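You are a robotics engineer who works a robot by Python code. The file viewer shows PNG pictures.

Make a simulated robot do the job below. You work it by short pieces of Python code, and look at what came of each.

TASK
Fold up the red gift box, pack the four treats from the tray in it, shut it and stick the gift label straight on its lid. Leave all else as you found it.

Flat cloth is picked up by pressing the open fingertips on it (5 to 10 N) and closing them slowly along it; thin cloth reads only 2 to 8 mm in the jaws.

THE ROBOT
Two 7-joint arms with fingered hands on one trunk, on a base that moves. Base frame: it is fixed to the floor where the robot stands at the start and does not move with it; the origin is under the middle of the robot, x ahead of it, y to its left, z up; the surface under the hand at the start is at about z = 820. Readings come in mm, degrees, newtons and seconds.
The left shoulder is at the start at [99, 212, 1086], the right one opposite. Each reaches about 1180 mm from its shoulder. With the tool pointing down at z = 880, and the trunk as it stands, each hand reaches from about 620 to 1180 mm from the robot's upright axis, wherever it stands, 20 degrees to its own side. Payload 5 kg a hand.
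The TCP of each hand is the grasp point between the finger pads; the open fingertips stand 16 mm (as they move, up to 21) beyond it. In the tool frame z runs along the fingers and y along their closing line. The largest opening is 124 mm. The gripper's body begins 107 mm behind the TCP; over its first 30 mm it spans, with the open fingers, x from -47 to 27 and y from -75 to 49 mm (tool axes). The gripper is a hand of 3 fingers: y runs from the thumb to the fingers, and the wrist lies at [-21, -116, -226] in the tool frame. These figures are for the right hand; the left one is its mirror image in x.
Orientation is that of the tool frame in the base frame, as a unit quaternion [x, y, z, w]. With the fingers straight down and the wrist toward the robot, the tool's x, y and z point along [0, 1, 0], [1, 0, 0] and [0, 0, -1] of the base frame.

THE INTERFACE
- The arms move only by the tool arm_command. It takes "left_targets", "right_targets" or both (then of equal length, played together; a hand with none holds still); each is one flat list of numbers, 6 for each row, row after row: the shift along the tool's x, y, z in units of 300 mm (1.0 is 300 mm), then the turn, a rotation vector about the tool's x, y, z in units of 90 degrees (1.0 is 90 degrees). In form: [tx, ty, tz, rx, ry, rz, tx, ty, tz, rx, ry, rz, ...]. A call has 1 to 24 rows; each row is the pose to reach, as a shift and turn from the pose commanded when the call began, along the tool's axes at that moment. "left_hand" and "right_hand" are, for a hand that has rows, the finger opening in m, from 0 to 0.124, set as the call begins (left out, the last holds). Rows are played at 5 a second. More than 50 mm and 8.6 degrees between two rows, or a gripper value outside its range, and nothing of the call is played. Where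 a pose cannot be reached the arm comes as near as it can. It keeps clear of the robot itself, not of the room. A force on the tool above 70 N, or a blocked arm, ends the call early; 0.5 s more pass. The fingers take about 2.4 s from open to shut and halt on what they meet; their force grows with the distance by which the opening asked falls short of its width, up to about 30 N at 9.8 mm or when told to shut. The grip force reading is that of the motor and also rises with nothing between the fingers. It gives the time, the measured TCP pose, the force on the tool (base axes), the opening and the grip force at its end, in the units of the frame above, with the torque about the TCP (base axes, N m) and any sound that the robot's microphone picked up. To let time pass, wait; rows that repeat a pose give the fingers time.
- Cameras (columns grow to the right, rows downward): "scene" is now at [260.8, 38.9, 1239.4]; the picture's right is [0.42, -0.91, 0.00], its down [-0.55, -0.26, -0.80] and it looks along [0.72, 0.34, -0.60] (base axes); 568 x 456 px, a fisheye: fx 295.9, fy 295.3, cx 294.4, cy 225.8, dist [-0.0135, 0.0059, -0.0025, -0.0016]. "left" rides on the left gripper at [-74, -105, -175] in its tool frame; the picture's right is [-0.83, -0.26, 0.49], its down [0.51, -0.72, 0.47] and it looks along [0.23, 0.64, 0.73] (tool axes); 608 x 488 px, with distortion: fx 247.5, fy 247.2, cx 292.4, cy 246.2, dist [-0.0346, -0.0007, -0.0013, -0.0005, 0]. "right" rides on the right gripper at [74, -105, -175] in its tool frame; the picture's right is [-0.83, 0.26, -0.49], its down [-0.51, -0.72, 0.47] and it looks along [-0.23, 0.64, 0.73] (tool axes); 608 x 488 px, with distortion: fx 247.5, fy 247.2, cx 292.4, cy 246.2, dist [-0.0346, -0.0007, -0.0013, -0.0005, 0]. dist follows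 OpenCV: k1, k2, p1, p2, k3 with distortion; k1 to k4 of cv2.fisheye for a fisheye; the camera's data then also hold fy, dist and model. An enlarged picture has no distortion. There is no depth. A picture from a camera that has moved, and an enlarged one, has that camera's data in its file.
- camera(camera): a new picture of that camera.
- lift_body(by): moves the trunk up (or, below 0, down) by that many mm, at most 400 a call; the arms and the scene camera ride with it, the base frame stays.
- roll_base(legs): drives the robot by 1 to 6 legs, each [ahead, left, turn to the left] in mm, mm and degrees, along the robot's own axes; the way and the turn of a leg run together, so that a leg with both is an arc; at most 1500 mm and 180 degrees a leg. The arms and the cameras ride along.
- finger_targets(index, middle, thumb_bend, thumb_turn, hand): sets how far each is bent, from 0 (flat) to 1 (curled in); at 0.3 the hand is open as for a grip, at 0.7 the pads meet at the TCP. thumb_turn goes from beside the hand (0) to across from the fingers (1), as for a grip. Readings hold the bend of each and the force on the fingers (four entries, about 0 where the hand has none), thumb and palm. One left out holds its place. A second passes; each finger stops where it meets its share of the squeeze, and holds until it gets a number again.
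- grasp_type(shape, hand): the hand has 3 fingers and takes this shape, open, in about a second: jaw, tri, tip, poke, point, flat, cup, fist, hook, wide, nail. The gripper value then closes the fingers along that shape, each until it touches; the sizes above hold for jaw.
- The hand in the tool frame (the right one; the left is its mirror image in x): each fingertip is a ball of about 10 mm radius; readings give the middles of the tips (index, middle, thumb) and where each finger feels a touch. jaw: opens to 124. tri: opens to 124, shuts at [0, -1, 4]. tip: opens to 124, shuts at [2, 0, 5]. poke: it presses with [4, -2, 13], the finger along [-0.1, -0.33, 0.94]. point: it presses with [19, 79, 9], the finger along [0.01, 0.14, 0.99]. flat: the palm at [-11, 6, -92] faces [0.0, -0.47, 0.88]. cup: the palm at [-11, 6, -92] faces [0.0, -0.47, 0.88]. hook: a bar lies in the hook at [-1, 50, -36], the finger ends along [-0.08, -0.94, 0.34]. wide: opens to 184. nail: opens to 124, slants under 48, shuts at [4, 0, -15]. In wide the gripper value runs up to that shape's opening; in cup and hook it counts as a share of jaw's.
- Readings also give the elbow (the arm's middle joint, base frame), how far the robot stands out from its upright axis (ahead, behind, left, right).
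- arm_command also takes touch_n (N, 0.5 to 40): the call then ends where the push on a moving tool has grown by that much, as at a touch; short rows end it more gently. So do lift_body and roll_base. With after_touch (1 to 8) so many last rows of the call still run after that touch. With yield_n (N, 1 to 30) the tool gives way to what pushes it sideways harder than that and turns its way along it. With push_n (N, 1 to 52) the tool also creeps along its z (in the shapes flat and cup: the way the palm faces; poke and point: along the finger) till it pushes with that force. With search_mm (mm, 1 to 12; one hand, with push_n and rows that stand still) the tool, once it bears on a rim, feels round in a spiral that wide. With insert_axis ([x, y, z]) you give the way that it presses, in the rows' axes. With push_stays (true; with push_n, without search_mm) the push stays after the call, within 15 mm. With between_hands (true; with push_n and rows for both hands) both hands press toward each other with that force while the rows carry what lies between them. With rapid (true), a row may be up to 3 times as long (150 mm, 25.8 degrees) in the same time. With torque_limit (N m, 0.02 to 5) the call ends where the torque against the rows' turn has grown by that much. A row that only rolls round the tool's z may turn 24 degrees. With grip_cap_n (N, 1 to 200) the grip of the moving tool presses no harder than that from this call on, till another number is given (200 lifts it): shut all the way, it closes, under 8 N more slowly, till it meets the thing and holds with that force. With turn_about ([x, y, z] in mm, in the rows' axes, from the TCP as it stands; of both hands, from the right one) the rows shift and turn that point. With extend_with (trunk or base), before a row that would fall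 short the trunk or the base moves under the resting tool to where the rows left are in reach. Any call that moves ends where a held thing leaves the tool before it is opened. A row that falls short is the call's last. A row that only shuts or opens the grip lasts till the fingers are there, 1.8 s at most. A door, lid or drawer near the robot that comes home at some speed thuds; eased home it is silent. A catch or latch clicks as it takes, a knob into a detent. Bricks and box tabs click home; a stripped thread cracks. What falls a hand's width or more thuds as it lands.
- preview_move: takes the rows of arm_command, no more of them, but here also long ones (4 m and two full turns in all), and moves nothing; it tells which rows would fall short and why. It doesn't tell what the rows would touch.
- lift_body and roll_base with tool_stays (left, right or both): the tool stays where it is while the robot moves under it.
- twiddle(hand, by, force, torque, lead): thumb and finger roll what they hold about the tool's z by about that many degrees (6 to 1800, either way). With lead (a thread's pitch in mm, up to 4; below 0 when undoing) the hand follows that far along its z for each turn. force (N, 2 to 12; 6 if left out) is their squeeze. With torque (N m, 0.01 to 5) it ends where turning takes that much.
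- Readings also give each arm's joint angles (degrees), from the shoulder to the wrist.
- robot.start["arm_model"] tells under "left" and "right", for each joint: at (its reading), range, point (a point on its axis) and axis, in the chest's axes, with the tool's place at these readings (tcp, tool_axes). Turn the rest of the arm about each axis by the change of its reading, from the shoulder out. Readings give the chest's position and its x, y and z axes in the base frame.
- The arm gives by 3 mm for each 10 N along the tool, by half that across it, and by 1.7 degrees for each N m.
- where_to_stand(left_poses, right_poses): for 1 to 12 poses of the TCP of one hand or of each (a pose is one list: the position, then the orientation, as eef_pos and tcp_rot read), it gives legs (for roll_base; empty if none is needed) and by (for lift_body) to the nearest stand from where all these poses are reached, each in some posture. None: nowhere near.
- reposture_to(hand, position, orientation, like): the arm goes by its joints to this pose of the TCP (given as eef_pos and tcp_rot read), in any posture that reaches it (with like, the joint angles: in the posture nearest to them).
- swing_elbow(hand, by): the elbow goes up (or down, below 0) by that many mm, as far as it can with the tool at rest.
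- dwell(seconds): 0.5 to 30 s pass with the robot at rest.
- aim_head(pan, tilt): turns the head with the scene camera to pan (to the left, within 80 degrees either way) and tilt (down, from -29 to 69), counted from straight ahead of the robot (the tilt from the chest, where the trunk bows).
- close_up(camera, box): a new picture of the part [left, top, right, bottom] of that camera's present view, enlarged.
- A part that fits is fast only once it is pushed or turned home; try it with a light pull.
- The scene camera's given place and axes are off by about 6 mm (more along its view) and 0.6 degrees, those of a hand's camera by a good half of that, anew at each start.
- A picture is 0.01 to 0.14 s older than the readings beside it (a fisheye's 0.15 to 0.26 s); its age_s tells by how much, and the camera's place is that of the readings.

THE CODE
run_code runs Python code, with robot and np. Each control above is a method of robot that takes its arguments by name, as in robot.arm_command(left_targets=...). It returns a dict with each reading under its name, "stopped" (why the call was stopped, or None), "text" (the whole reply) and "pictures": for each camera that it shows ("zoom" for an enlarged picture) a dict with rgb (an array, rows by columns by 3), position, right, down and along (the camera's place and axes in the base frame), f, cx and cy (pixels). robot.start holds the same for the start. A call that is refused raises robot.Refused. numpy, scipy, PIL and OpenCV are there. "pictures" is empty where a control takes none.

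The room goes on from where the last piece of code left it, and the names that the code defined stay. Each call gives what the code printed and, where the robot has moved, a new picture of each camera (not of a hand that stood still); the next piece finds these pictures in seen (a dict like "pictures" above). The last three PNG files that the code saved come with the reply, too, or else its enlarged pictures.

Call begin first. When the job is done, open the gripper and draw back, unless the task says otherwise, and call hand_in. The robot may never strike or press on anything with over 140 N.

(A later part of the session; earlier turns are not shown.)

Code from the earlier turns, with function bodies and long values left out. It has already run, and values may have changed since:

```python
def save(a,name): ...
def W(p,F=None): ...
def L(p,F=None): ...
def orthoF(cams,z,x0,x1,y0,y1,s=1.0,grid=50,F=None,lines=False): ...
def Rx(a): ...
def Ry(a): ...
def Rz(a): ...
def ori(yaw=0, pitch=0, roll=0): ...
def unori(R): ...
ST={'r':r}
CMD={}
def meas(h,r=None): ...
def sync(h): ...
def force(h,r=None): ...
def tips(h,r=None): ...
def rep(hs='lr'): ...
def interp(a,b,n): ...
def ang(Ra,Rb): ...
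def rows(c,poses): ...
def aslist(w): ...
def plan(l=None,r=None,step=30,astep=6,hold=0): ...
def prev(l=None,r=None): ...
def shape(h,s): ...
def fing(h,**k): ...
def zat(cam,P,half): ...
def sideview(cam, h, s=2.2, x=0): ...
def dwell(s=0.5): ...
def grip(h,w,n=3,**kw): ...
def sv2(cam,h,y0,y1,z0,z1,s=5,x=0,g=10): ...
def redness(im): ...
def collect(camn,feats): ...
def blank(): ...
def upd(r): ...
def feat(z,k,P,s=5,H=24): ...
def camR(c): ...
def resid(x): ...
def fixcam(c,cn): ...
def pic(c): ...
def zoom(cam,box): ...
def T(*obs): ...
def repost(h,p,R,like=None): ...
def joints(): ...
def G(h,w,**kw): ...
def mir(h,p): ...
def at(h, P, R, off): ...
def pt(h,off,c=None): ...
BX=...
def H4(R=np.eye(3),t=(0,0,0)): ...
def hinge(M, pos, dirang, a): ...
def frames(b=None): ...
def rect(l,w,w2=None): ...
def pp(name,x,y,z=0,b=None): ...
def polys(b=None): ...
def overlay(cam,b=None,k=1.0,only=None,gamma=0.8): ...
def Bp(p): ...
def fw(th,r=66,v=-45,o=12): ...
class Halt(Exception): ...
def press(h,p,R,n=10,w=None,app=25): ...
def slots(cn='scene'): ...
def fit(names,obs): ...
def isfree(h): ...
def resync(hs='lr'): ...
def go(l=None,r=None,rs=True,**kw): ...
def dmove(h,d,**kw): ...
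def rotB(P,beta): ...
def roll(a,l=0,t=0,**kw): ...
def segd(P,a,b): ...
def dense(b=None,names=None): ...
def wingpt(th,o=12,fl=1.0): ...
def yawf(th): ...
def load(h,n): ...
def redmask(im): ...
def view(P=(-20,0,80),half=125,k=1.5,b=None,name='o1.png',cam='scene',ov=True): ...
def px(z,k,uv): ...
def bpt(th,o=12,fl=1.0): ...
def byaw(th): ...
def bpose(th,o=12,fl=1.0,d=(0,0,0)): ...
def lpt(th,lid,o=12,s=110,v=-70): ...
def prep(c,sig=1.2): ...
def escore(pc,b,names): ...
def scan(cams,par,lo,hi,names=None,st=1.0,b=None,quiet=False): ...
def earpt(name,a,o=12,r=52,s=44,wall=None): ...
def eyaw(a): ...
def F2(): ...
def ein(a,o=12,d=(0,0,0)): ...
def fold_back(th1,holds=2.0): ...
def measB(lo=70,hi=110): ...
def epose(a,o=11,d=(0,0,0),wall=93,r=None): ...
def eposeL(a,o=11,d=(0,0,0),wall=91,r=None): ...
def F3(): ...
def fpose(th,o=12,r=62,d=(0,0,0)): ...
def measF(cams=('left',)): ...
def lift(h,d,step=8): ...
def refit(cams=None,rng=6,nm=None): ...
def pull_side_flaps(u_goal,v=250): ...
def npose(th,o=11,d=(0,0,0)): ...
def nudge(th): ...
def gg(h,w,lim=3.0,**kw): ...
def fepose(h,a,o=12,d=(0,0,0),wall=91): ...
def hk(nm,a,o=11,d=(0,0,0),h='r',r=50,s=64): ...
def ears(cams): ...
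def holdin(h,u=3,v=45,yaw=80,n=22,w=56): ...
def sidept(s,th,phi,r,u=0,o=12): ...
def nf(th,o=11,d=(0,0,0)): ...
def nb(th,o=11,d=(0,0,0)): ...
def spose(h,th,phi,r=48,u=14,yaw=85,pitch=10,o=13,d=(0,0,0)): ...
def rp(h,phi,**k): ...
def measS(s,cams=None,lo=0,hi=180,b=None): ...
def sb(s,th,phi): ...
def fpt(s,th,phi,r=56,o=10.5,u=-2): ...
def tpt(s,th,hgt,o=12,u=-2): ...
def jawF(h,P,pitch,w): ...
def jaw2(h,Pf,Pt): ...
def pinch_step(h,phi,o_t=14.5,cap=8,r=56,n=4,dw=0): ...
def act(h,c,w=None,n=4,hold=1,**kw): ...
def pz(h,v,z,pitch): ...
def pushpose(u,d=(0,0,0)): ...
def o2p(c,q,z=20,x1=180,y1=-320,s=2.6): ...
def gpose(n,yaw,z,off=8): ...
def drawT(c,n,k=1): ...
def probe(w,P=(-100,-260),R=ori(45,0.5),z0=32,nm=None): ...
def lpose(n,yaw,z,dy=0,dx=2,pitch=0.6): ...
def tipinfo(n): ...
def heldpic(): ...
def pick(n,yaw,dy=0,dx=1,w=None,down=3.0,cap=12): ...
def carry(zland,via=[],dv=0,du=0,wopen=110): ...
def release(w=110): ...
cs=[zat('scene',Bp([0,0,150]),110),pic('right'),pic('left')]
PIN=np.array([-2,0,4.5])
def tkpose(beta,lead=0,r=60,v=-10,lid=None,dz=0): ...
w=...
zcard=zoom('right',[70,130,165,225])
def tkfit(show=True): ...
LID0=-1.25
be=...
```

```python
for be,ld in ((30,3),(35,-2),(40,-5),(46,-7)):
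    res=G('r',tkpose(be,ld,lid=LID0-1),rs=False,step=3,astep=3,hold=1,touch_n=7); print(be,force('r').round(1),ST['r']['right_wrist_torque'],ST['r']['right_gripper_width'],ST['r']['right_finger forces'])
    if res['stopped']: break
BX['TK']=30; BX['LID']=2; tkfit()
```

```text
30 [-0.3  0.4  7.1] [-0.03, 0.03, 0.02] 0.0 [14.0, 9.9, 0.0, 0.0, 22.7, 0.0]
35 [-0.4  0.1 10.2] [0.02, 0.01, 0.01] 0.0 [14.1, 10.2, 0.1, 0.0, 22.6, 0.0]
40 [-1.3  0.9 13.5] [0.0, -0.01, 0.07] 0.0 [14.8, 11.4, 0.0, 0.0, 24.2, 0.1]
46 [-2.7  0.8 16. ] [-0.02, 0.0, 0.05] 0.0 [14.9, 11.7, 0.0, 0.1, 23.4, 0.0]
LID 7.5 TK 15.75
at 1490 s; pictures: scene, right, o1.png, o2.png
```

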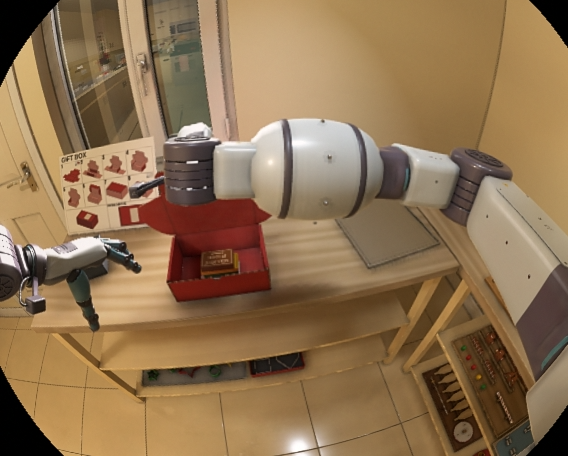

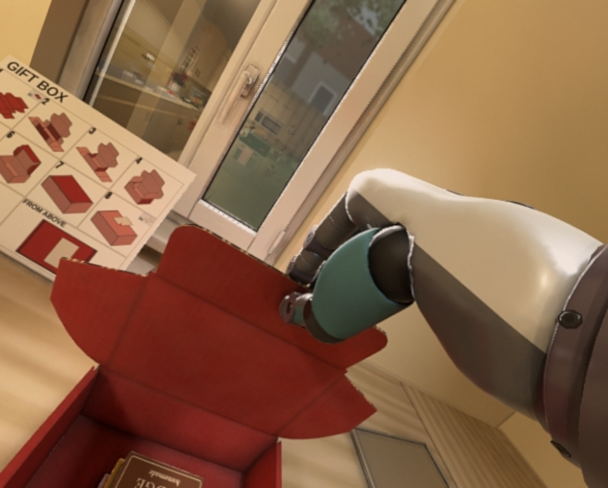

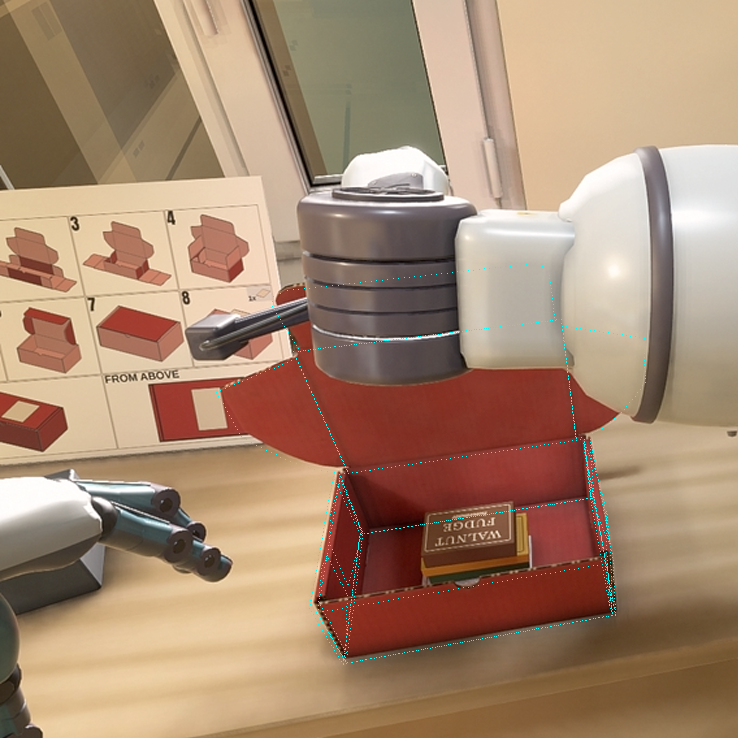

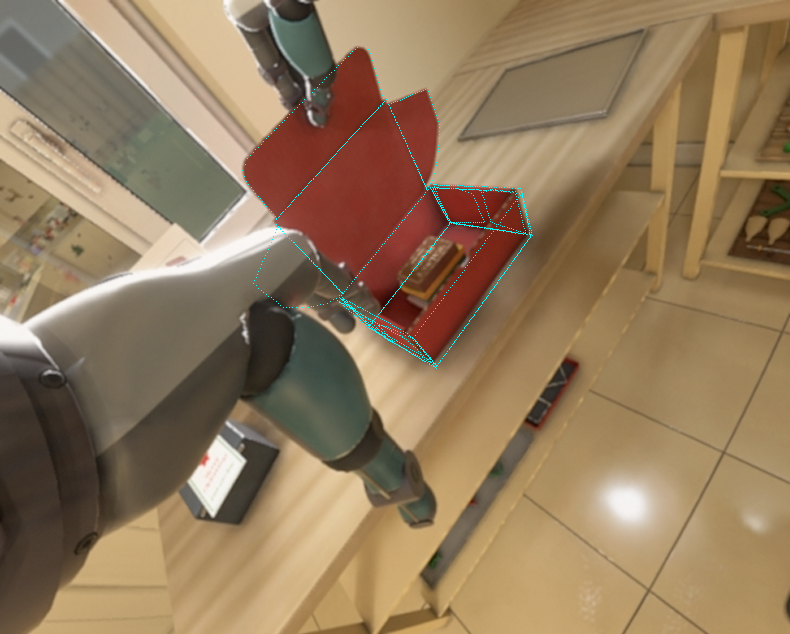

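```python
dwell(1.0); print(ST['r']['right_mean force']); rep('r')
cs=[zat('scene',Bp([0,0,60]),90),pic('left'),pic('right')]
b=dict(BX)
for it in range(2):
    for par,r_,st in (('u',6,1),('v',4,1),('yaw',2,0.3),('tu',3,0.4),('z',3,0.5)): scan(cs[:2],par,b[par]-r_,b[par]+r_,names=['SL','IL','SR','IR','F','B'],st=st,quiet=True,b=b)
    scan(cs,'LID',b['LID']-8,b['LID']+8,names=['LID','WL','WR'],quiet=True,b=b); scan(cs,'TK',b['TK']-10,b['TK']+10,names=['TK'],quiet=True,b=b)
print({k:round(b[k],1) for k in ('u','v','z','yaw','tu','LID','TK')})
Fi=np.linalg.inv(frames(b)['TK']); print((np.c_[tips('r'),np.ones(3)]@Fi.T).round(1))
save(overlay(cs[0],b,k=1.3),'o1.png'); save(overlay(cs[2],b,k=1.3),'o2.png')
```

```text
[-2.38, -0.74, 16.47]
r t 1490.5 p [-20.4   7.4 297.3] ypr [ 0.3 35.1  0.2] F [-3.1  0.7 15.2] w 0.0 ff [14.9, 11.8, 0.1, 0.0, 23.4, 0.1] tips [[-12.3, 14.5, 296.2], [-11.3, -9.1, 297.7], [-28.1, 7.3, 288.7]]
{'u': -64.8, 'v': 16.8, 'z': 1.0, 'yaw': -0.3, 'tu': 0.4, 'LID': 9.2, 'TK': 11.5}
[[ 60.5  -1.9  -6.    1. ]
 [ 61.6 -25.5  -7.5   1. ]
 [ 58.3  -9.2  11.3   1. ]]
at 1490 s; pictures: scene, o1.png, o2.png
```

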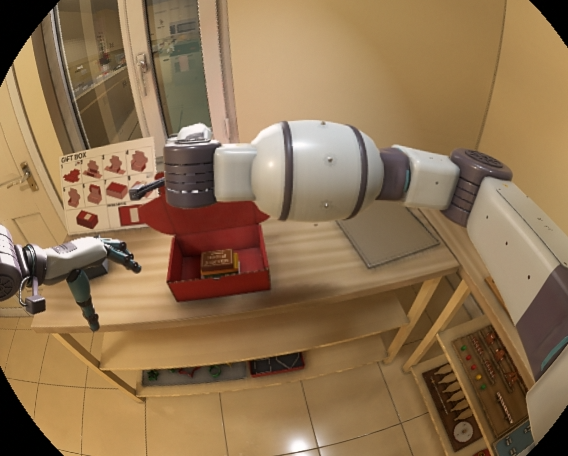

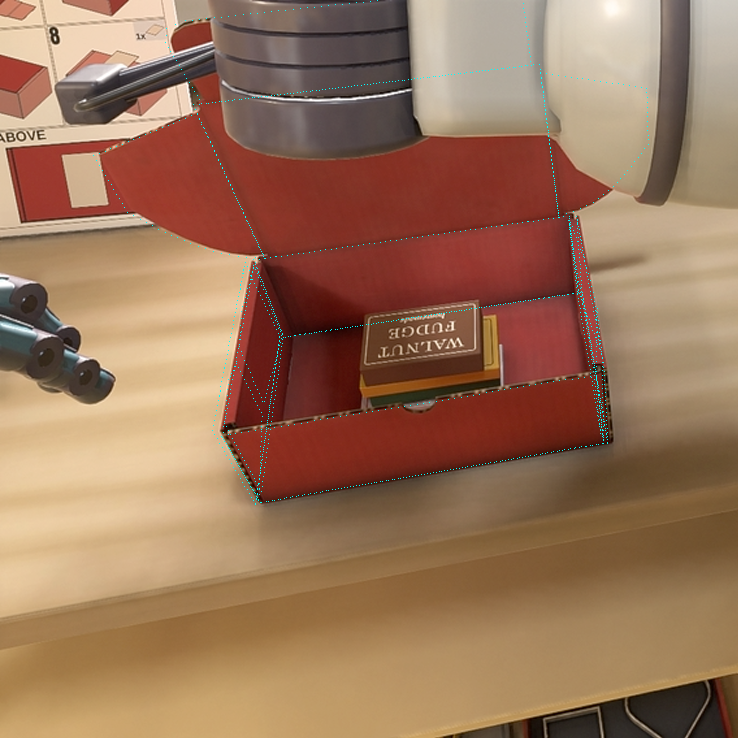

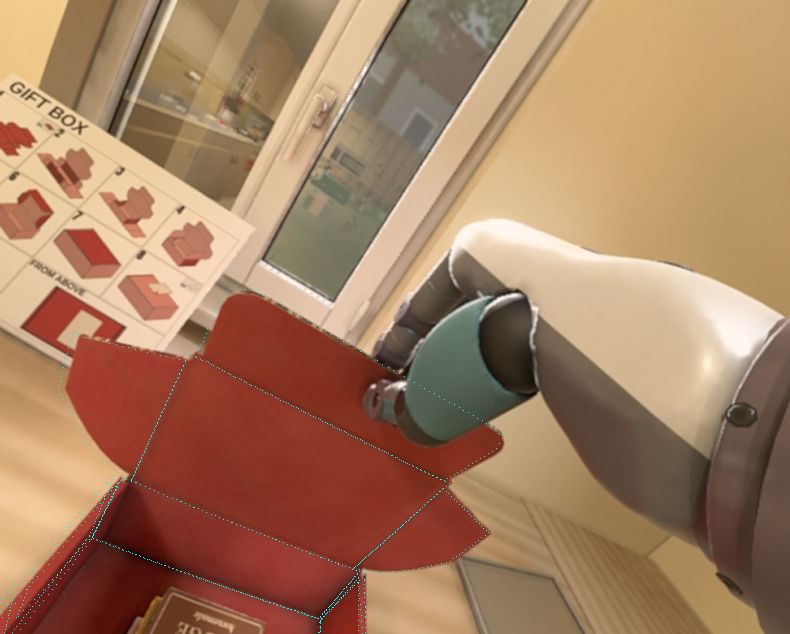

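```python
BX.update(u=-66.5,v=15.8,yaw=-0.2)
print(CMD['r'][0])
for i in range(5):
    res=dmove('r',[-1.2,0,-2],step=2,hold=3,tol=30); print(ST['r'].get('right_mean force'),meas('r')[0].round(1),ST['r']['right_finger forces'])
    if force('r')[2]>23 or force('r')[2]<10: break
BX['TK']=30; BX['LID']=3; tkfit()
```

```text
[-17.16626313   6.56117857 286.70564917]
[-2.22, -0.85, 17.51] [-20.6   6.7 295.5] [15.3, 10.1, 0.1, 0.0, 21.0, 0.0]
[-2.46, -0.87, 17.64] [-21.9   6.8 293.6] [15.7, 10.6, 0.1, 0.0, 20.6, 0.0]
[-1.99, -1.47, 16.19] [-22.3   6.6 291. ] [16.5, 10.9, 0.0, 0.0, 20.6, 0.0]
[-1.68, -0.82, 13.65] [-24.5   7.7 288.6] [16.9, 11.0, 0.0, 0.0, 20.8, 0.0]
[-1.69, -0.31, 12.27] [-24.2   7.5 284.7] [16.9, 10.2, 0.0, 0.0, 19.9, 0.1]
LID -3.75 TK 55.25
at 1496 s; pictures: scene, right, o1.png, o2.png
```

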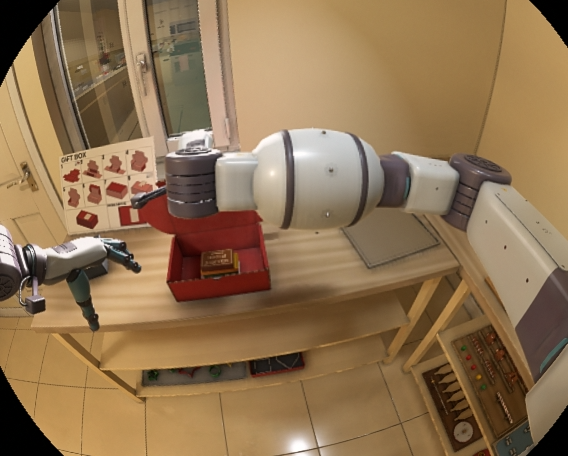

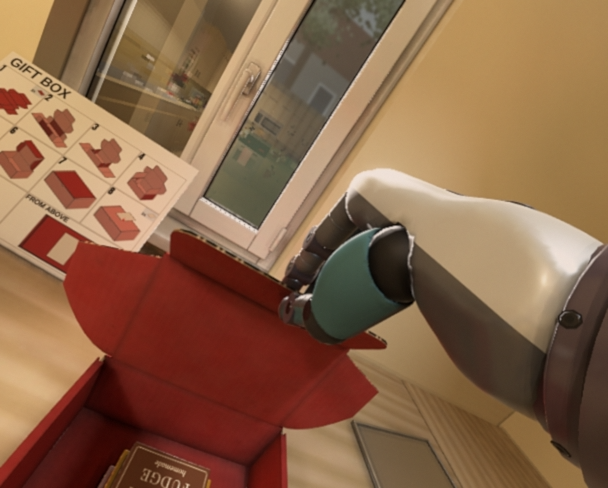

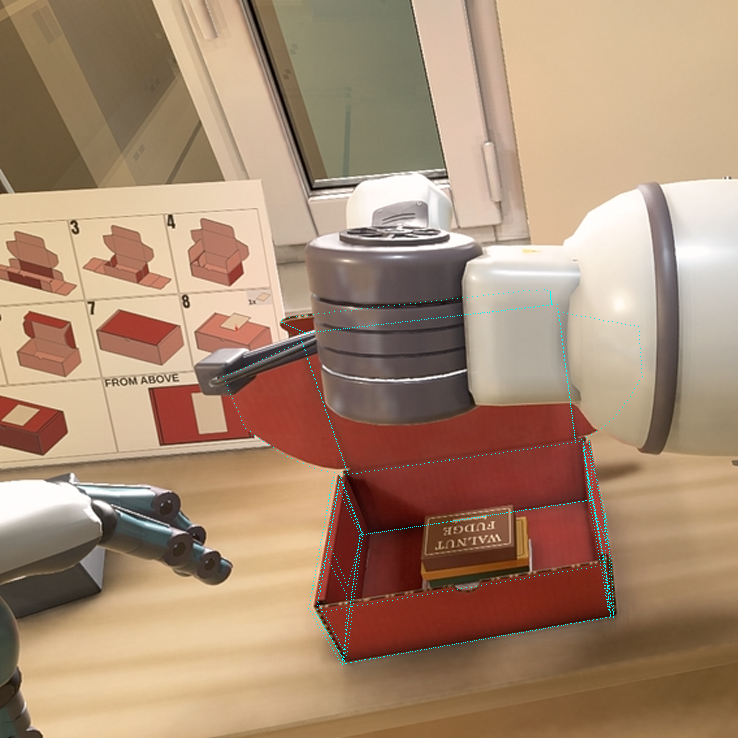

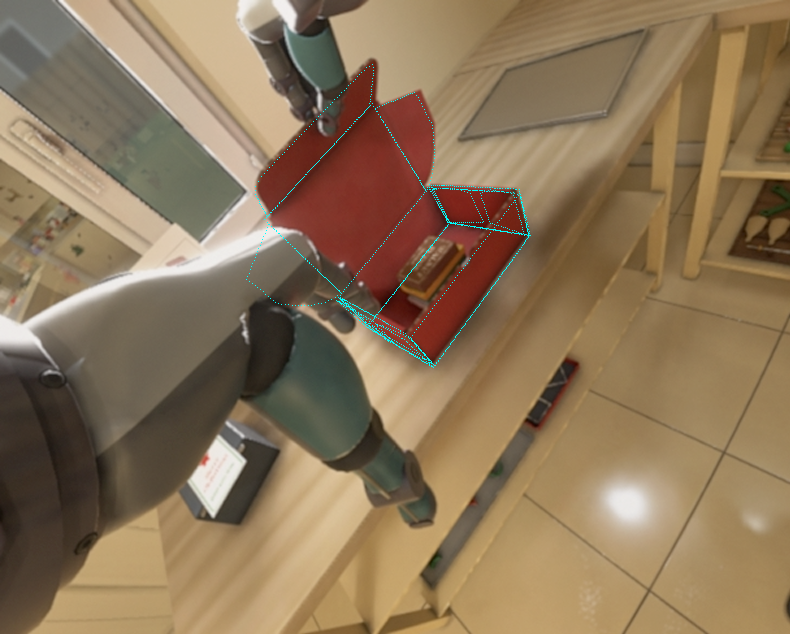

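```python
print(prev(r=[tkpose(80,-8,lid=2),tkpose(100,-15,lid=3),tkpose(112,-22,lid=3)]))
for be,ld,lid in ((62,-12,-1),(70,-9,1),(80,-9,2),(90,-12,3),(100,-16,3)):
    res=G('r',tkpose(be,ld,lid=lid),rs=False,step=4,astep=3,hold=3,tol=30); print(be,ST['r'].get('right_mean force'),meas('r')[0].round(1),CMD['r'][0].round(1),ST['r']['right_finger forces'])
    if res['stopped'] or np.linalg.norm(force('r'))>20: break
BX['TK']=be; BX['LID']=2; tkfit()
```

```text
every row is in reach
right fingertips at the last pose, as now bent (base frame): [[821.0, 73.0, 1042.0], [828.0, 50.0, 1042.0], [822.0, 65.0, 1024.0]]
62 [-0.43, -3.01, 8.12] [-30.5   6.3 277.8] [-29.6   7.7 272.5] [15.8, 9.2, 0.0, 0.0, 19.3, 0.1]
70 [-0.32, -3.19, 6.43] [-40.5   7.4 267. ] [-40.2   7.7 262.5] [15.4, 8.7, 0.0, 0.1, 18.9, 0.0]
80 [-0.71, -1.79, 6.39] [-46.4   7.8 254.7] [-46.4   7.7 250.7] [16.7, 9.9, 0.0, 0.1, 20.9, 0.1]
90 [-0.6, -2.3, 5.99] [-50.1   7.4 242.2] [-50.2   7.7 238.6] [17.1, 10.6, 0.0, 0.0, 21.6, 0.0]
100 [0.04, -2.42, 6.82] [-50.    8.5 232.2] [-49.2   7.7 227.7] [18.1, 11.2, 0.0, 0.0, 22.5, 0.1]
LID 3.25 TK 98.5
at 1504 s; pictures: scene, right, o1.png, o2.png
```

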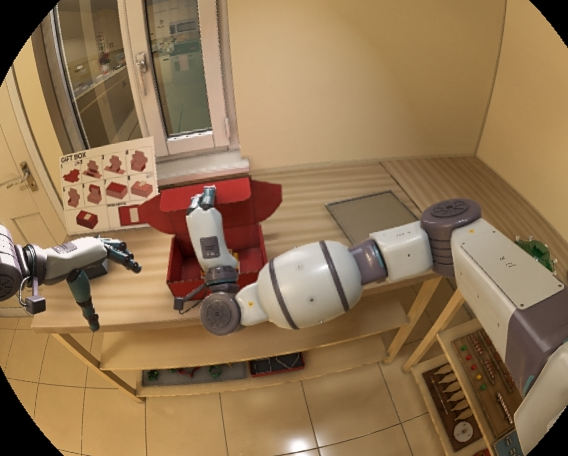

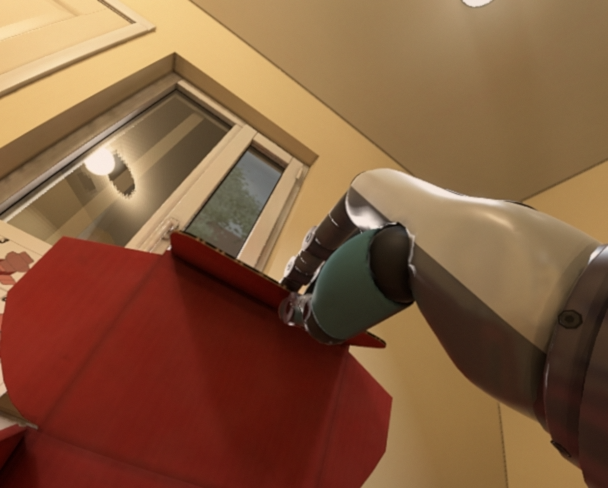

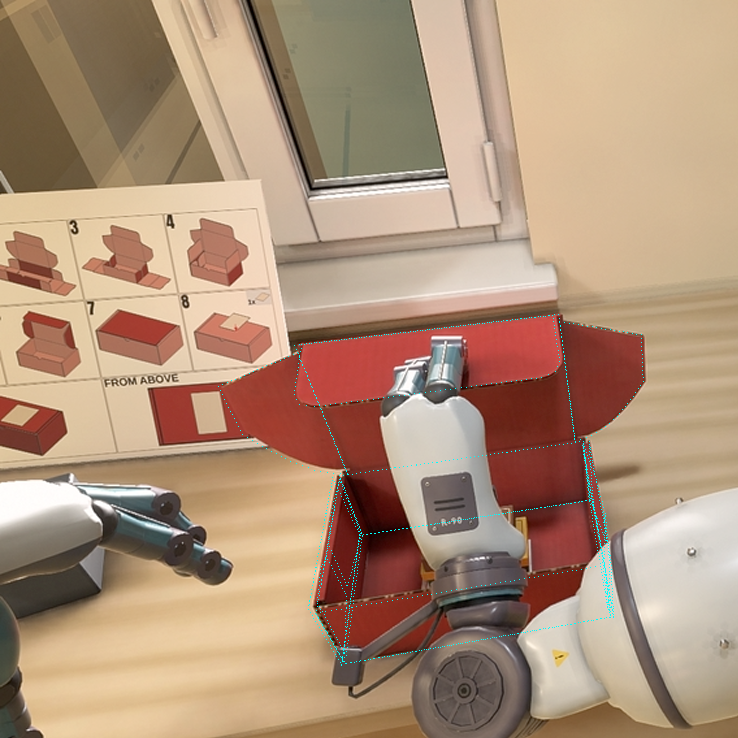

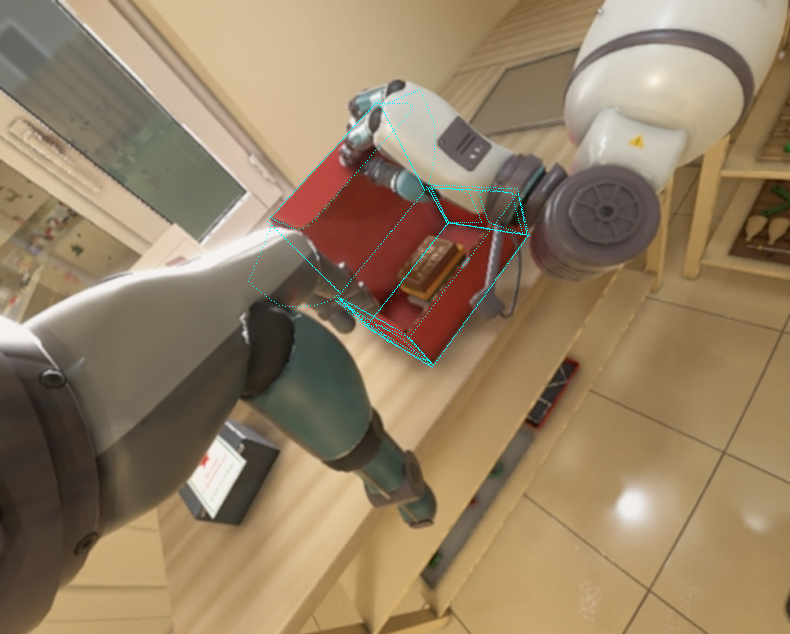

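```python
print(prev(r=[tkpose(110,-20,lid=3),tkpose(122,-28,lid=2),tkpose(134,-37,lid=0)]))
for be,ld,lid in ((110,-20,3),(120,-27,2),(128,-33,1)):
    res=G('r',tkpose(be,ld,lid=lid),rs=False,step=4,astep=3,hold=3,tol=30,touch_n=8); print(be,ST['r'].get('right_mean force'),meas('r')[0].round(1),CMD['r'][0].round(1),ST['r']['right_finger forces'],ST['r']['right_gripper_width'])
    if res['stopped'] or np.linalg.norm(force('r'))>16: break
BX['TK']=be; BX['LID']=2; tkfit()
```

```text
every row is in reach
right fingertips at the last pose, as now bent (base frame): [[839.0, 78.0, 1025.0], [845.0, 55.0, 1026.0], [840.0, 71.0, 1007.0]]
110 [-0.47, -1.41, 8.3] [-46.9   8.3 221.6] [-46.4   7.7 217.2] [19.4, 12.1, 0.0, 0.1, 23.3, 0.0] 0.0
120 [-0.81, -0.5, 11.78] [-40.    8.3 215.2] [-39.7   7.7 208.5] [18.8, 15.4, 0.0, 0.1, 23.0, 0.0] 0.0
128 [-0.57, -0.45, 15.48] [-33.6   8.3 210.1] [-33.    7.7 202.3] [20.3, 17.4, 0.1, 0.0, 24.3, 0.1] 0.0
LID -1.25 TK 123.25
at 1508 s; pictures: scene, right, o1.png, o2.png
```

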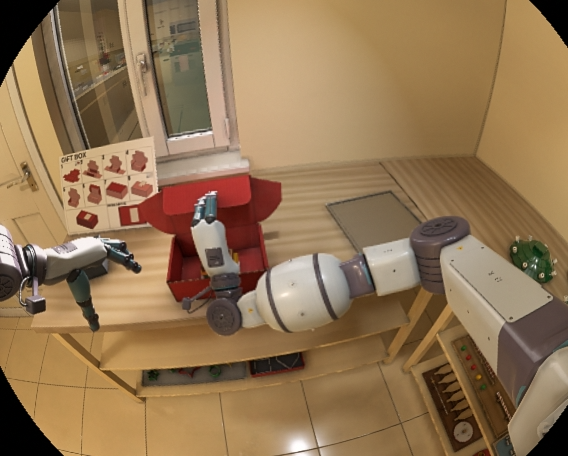

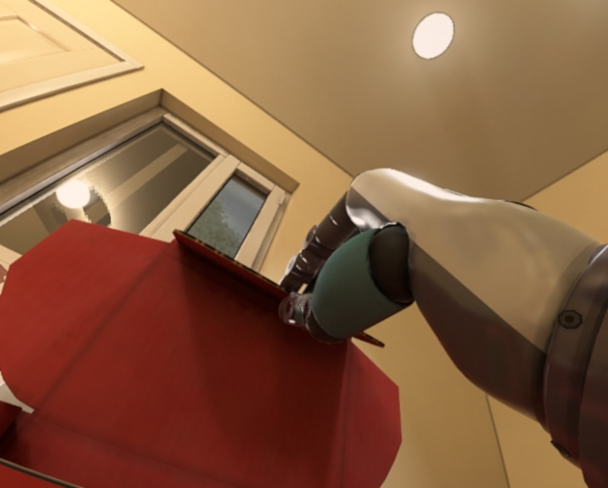

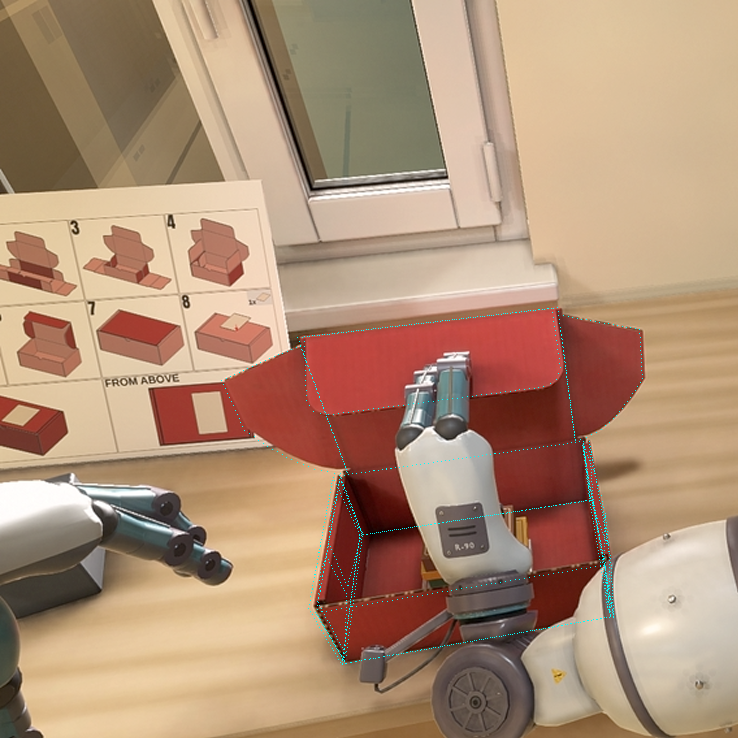

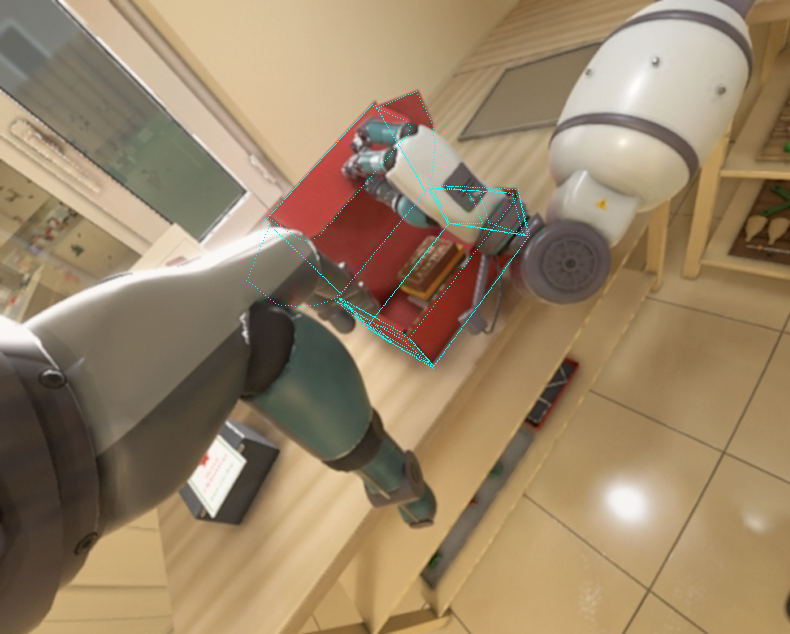

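```python
print(ST['r']['right_bend'])
upd(robot.finger_targets(thumb_bend=0.56,hand='right')); dwell(1.0); rep('r'); print(ST['r']['right_mean force'],ST['r']['right_bend'])
tkfit()
```

```text
[0.69, 0.69, 0.69, 1.0]
r t 1510.2 p [-33.6   7.7 203.8] ypr [ 179.1   86.2 -179.3] F [-0.4 -0.5  2.1] w 29.7 ff [1.7, 1.1, 0.0, 0.1, 0.1, 0.0] tips [[-27.5, 15.3, 216.5], [-26.5, -8.2, 216.8], [-29.0, 6.1, 171.7]]
[-0.68, -0.16, 2.81] [0.65, 0.66, 0.6, 1.0]
LID -2.0 TK 127.25
at 1510 s; pictures: scene, right, o1.png, o2.png
```

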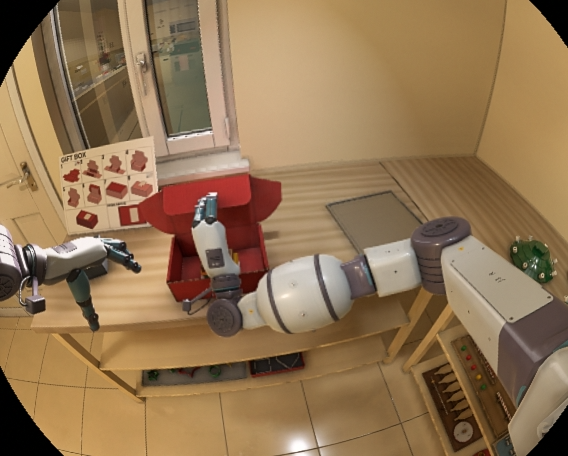

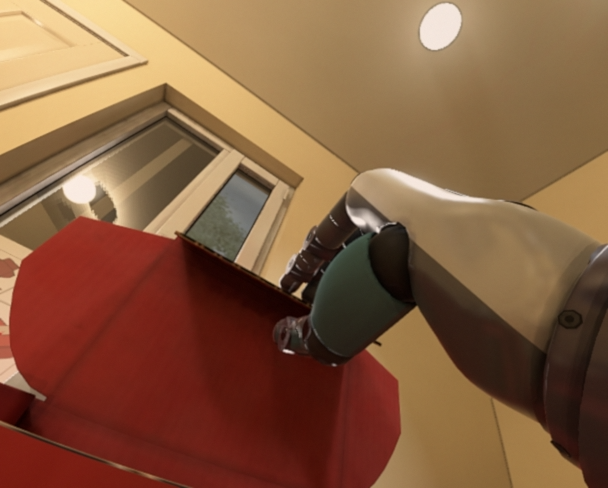

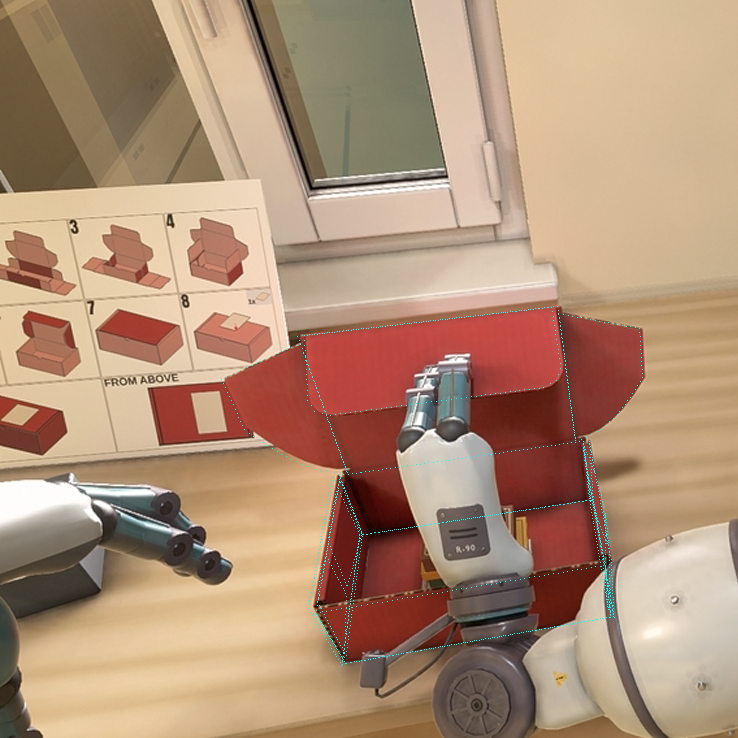

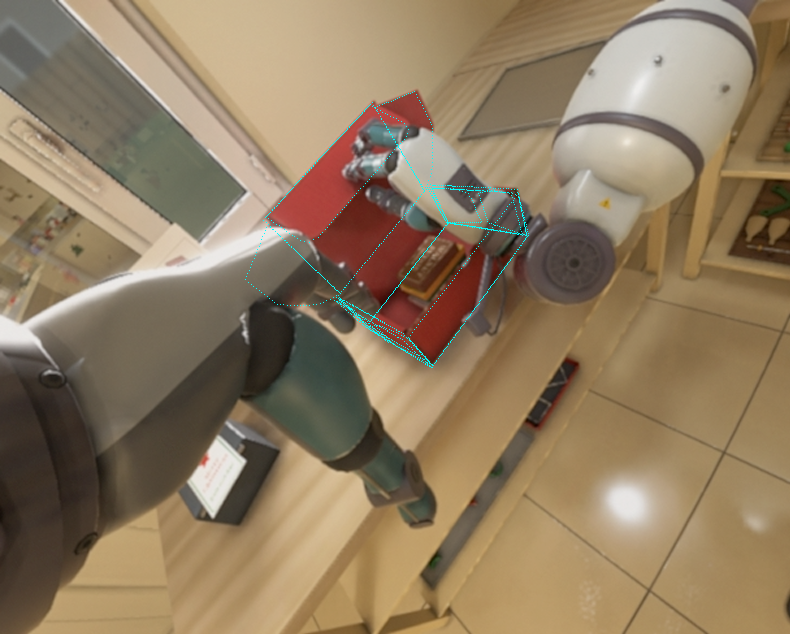

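```python
sync('r')
def tipmid(h='r'): return tips(h)[:2].mean(0)
def inpanel(n,P,b=None): return (np.linalg.inv(frames(b)[n])@np.r_[P,1])[:3]
q=inpanel('TK',tipmid()); print(q.round(1))
R=CMD['r'][1]; off=CMD['r'][0]-tipmid()
def tkpush(be,r,zz,lid=-1): return (pp('TK',r,q[1],zz,dict(BX,TK=be,LID=lid))+off,R)
G('r',tkpush(131,q[0],q[2]),rs=False,step=2,hold=2,tol=20); dwell(3); print(ST['r']['right_mean force']); tkfit(False)
for be in (120,110,100,90):
    G('r',tkpush(be,q[0],q[2]),rs=False,step=4,hold=3,tol=20); print(be,ST['r'].get('right_mean force'),ST['r']['right_finger forces'][:2],ST['r']['right_finger forces'][4]); BX['TK']=be; tkfit(False)
    if sum(ST['r']['right_finger forces'][:2])<0.25: break
tkfit()
```

```text
[ 57.6 -12.1 -11.8]
[-0.7, -0.23, 2.65]
LID -2.5 TK 133.25
120 [-0.27, -0.81, 1.95] [0.7, 0.8] 0.0
LID -3.5 TK 121.0
110 [-0.06, 0.08, 1.37] [1.3, 0.1] 0.0
LID -4.0 TK 113.5
100 [0.36, 0.38, 0.47] [0.9, 0.0] 0.1
LID -6.5 TK 112.25
90 [-0.08, 0.06, -0.1] [0.0, 0.0] 0.0
LID -6.75 TK 107.5
LID -6.75 TK 107.5
at 1521 s; pictures: scene, right, o1.png, o2.png
```

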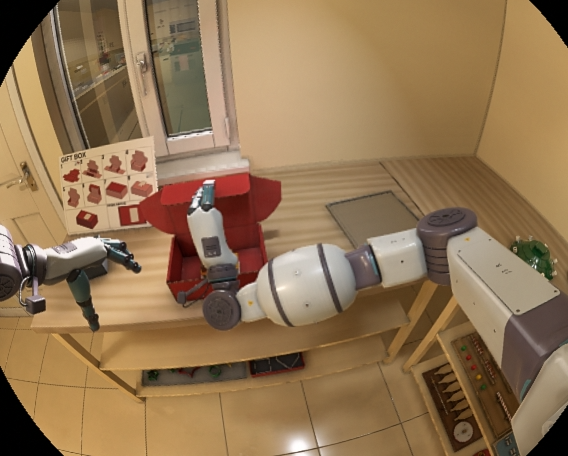

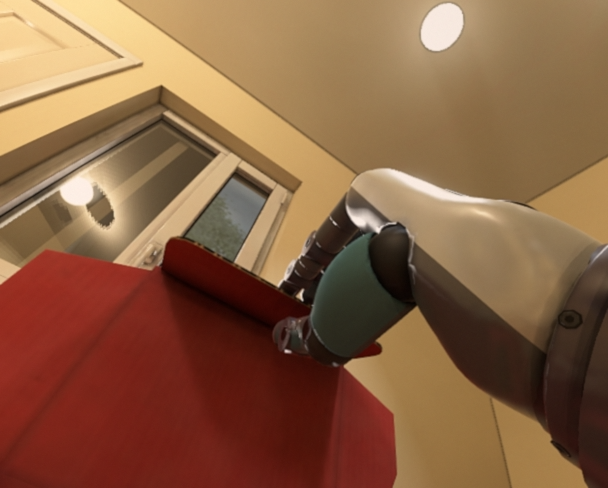

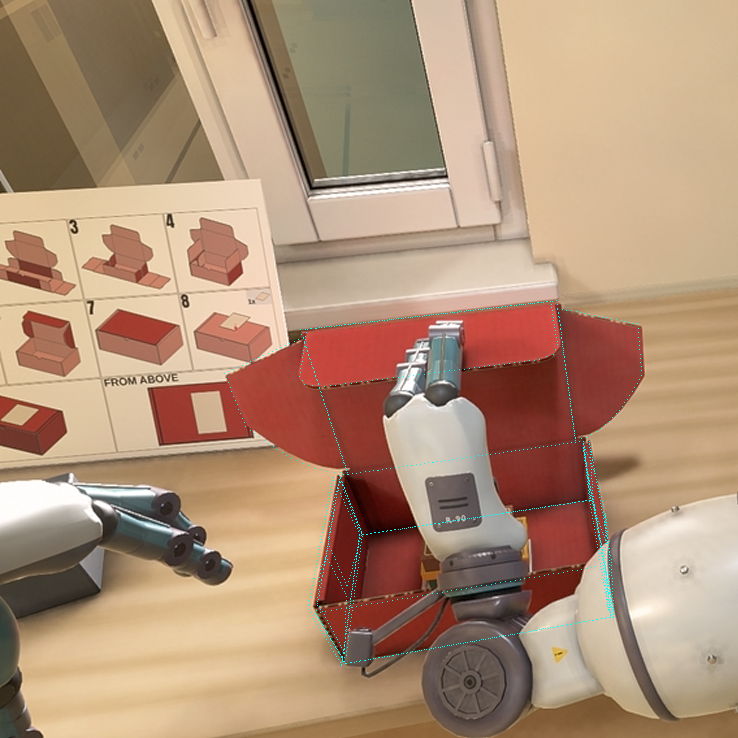

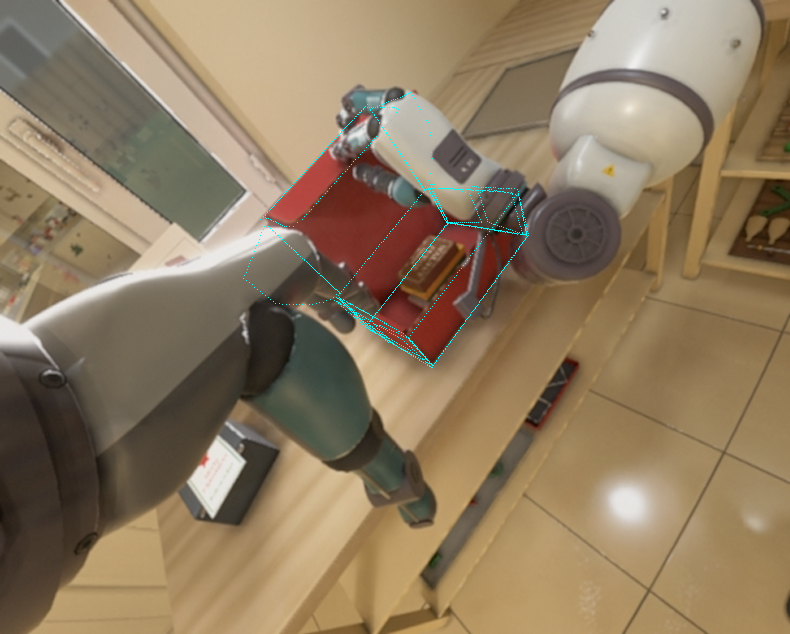

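```python
dmove('r',[-70,0,5],step=10)
G('r',[(np.array([-170,-80,280.]),ori(0,55)),(np.array([-150,-260,240.]),ori(0,20,50)),(np.array([-110,-330,190.]),ori(5,0,80))],rh=120); dwell(0.5); joints(); rep('r')
cs=[zat('scene',Bp([0,0,120]),110),pic('left'),pic('right')]
def boxfit(cs,lid=True,rng=5):
    for it in range(2):
        for par,r_,st in (('u',rng,1),('v',rng,1),('yaw',rng/2.5,0.3)): scan(cs,par,BX[par]-r_,BX[par]+r_,names=['SL','IL','SR','IR','F','B'],st=st,quiet=True)
        if lid:
            scan(cs,'LID',BX['LID']-8,BX['LID']+8,names=['LID','TK'],quiet=True); scan(cs,'TK',BX['TK']-8,BX['TK']+8,names=['TK'],quiet=True)
    print({k:round(BX[k],1) for k in ('u','v','yaw','LID','TK','WL','WR')})
boxfit(cs)
save(overlay(cs[0],k=1.3),'o1.png'); save(overlay(cs[2],k=1.3),'o2.png')
```

```text
left [117.1, 84.7, -97.8, 137.9, 65.3, -48.6, 31.9] elbow [-656.  620.  445.]
right [117.9, 70.6, -124.4, 99.3, 31.1, 34.8, 128.6] elbow [-552. -719.  437.]
r t 1529.4 p [-108.4 -330.   189.8] ypr [ 5.   0.1 79.8] F [-1.   0.3  0.6] w 117.7 ff [0.0, 0.0, 0.0, 0.0, 0.1, 0.1] tips [[-39.0, -318.8, 198.3], [-39.8, -321.8, 172.6], [-179.4, -333.8, 189.3]]
{'u': -64.5, 'v': 14.6, 'yaw': 0.0, 'LID': -6.0, 'TK': 106.0, 'WL': 0, 'WR': 0}
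at 1529 s; pictures: scene, right, o1.png, o2.png
```

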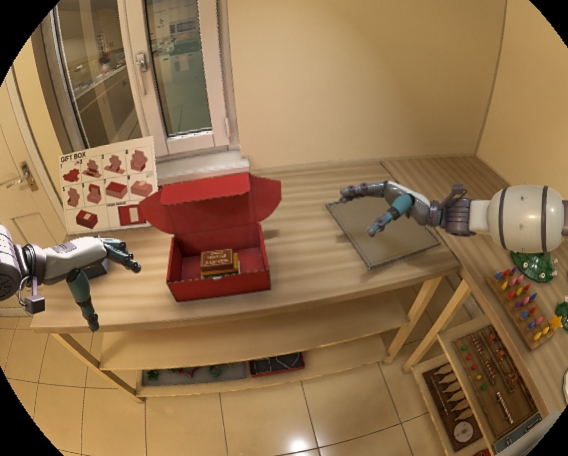

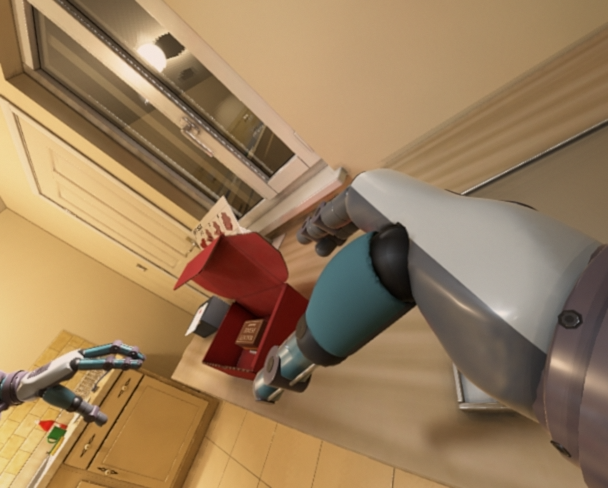

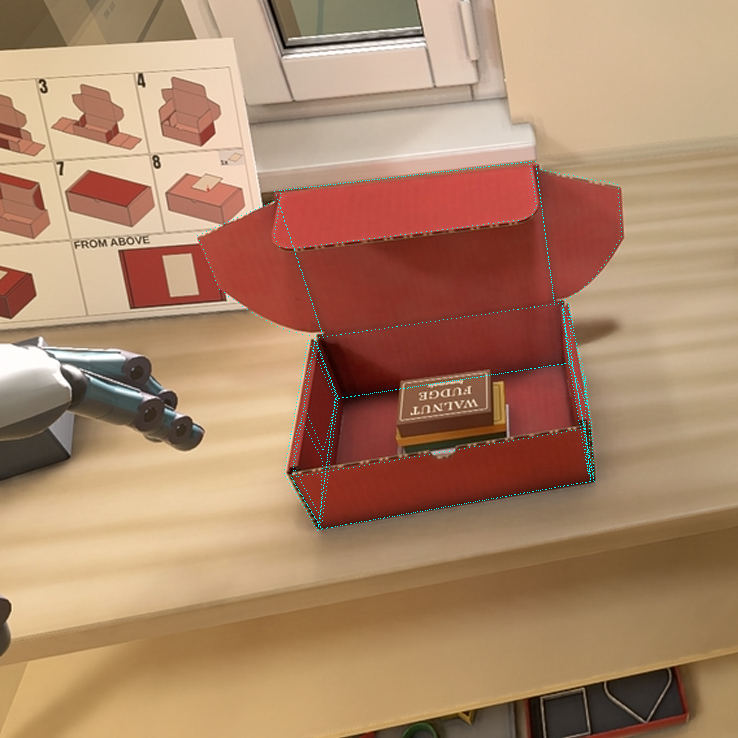

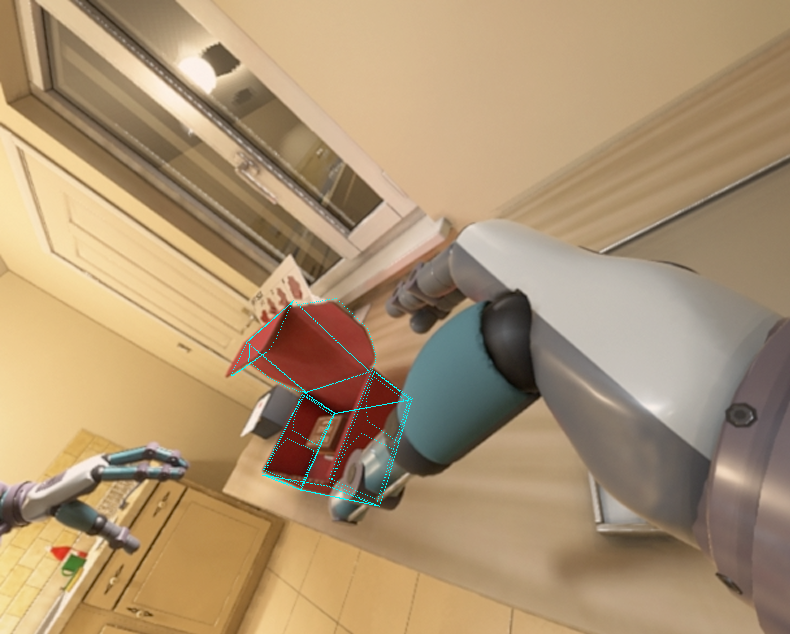

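```python
FT=np.array([-3.5,71.5,4.5])
def wpose(h,al,lid=None,t=60,s=84,gap=11.5,roll=82,yaw0=8,ky=0.15):
    g=1 if h=='r' else -1; n='WR' if h=='r' else 'WL'; b=dict(BX); b[n]=al
    if lid is not None: b['LID']=lid
    R=ori(BX['yaw']+g*(yaw0-ky*al),0,g*roll)
    return at(h,pp(n,t,g*s,-gap,b),R,FT)
def fpinch(h,v,r=66,pitch=15,dz=0):
    R=ori(BX['yaw'],pitch); p=pp('F',r,-v,0); return at(h,p+[0,0,dz],R,PIN)
print(pp('F',66,-50,0),[wpose('r',a)[0].round(0) for a in (0,45,90,130)])
print(prev(r=[wpose('r',0,t=110,gap=30)]+[wpose('r',a) for a in (0,30,60,90,130)]))
print(prev(l=[fpinch('l',55,dz=70),fpinch('l',55)]))
G('l',[fpinch('l',55,dz=70),fpinch('l',55,dz=35)],lh=34); dwell(0.5); rep('l')
view(P=Bp([0,0,120]),half=110)
```

```text
[-148.31660653   64.55         66.95868893] [array([ -29., -172.,  170.]), array([ -75., -154.,  176.]), array([-101., -107.,  180.]), array([-93., -58., 179.])]
every row is in reach
right fingertips at the last pose, as now bent (base frame): [[862.0, 0.0, 1006.0], [862.0, -3.0, 982.0], [722.0, -17.0, 998.0]]
every row is in reach
left fingertips at the last pose, as now bent (base frame): [[772.0, 103.0, 905.0], [766.0, 126.0, 904.0], [637.0, 70.0, 870.0]]
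l t 1532.8 p [-147.2   67.7  105.4] ypr [-0.1 14.9 -0.1] F [-0.5 -0.2  0.5] w 33.0 ff [0.0, 0.0, 0.1, 0.0, 0.0, 0.1] tips [[-120.4, 58.9, 106.7], [-119.4, 82.7, 107.6], [-173.5, 67.4, 94.8]]
at 1533 s; pictures: scene, left, o1.png
```

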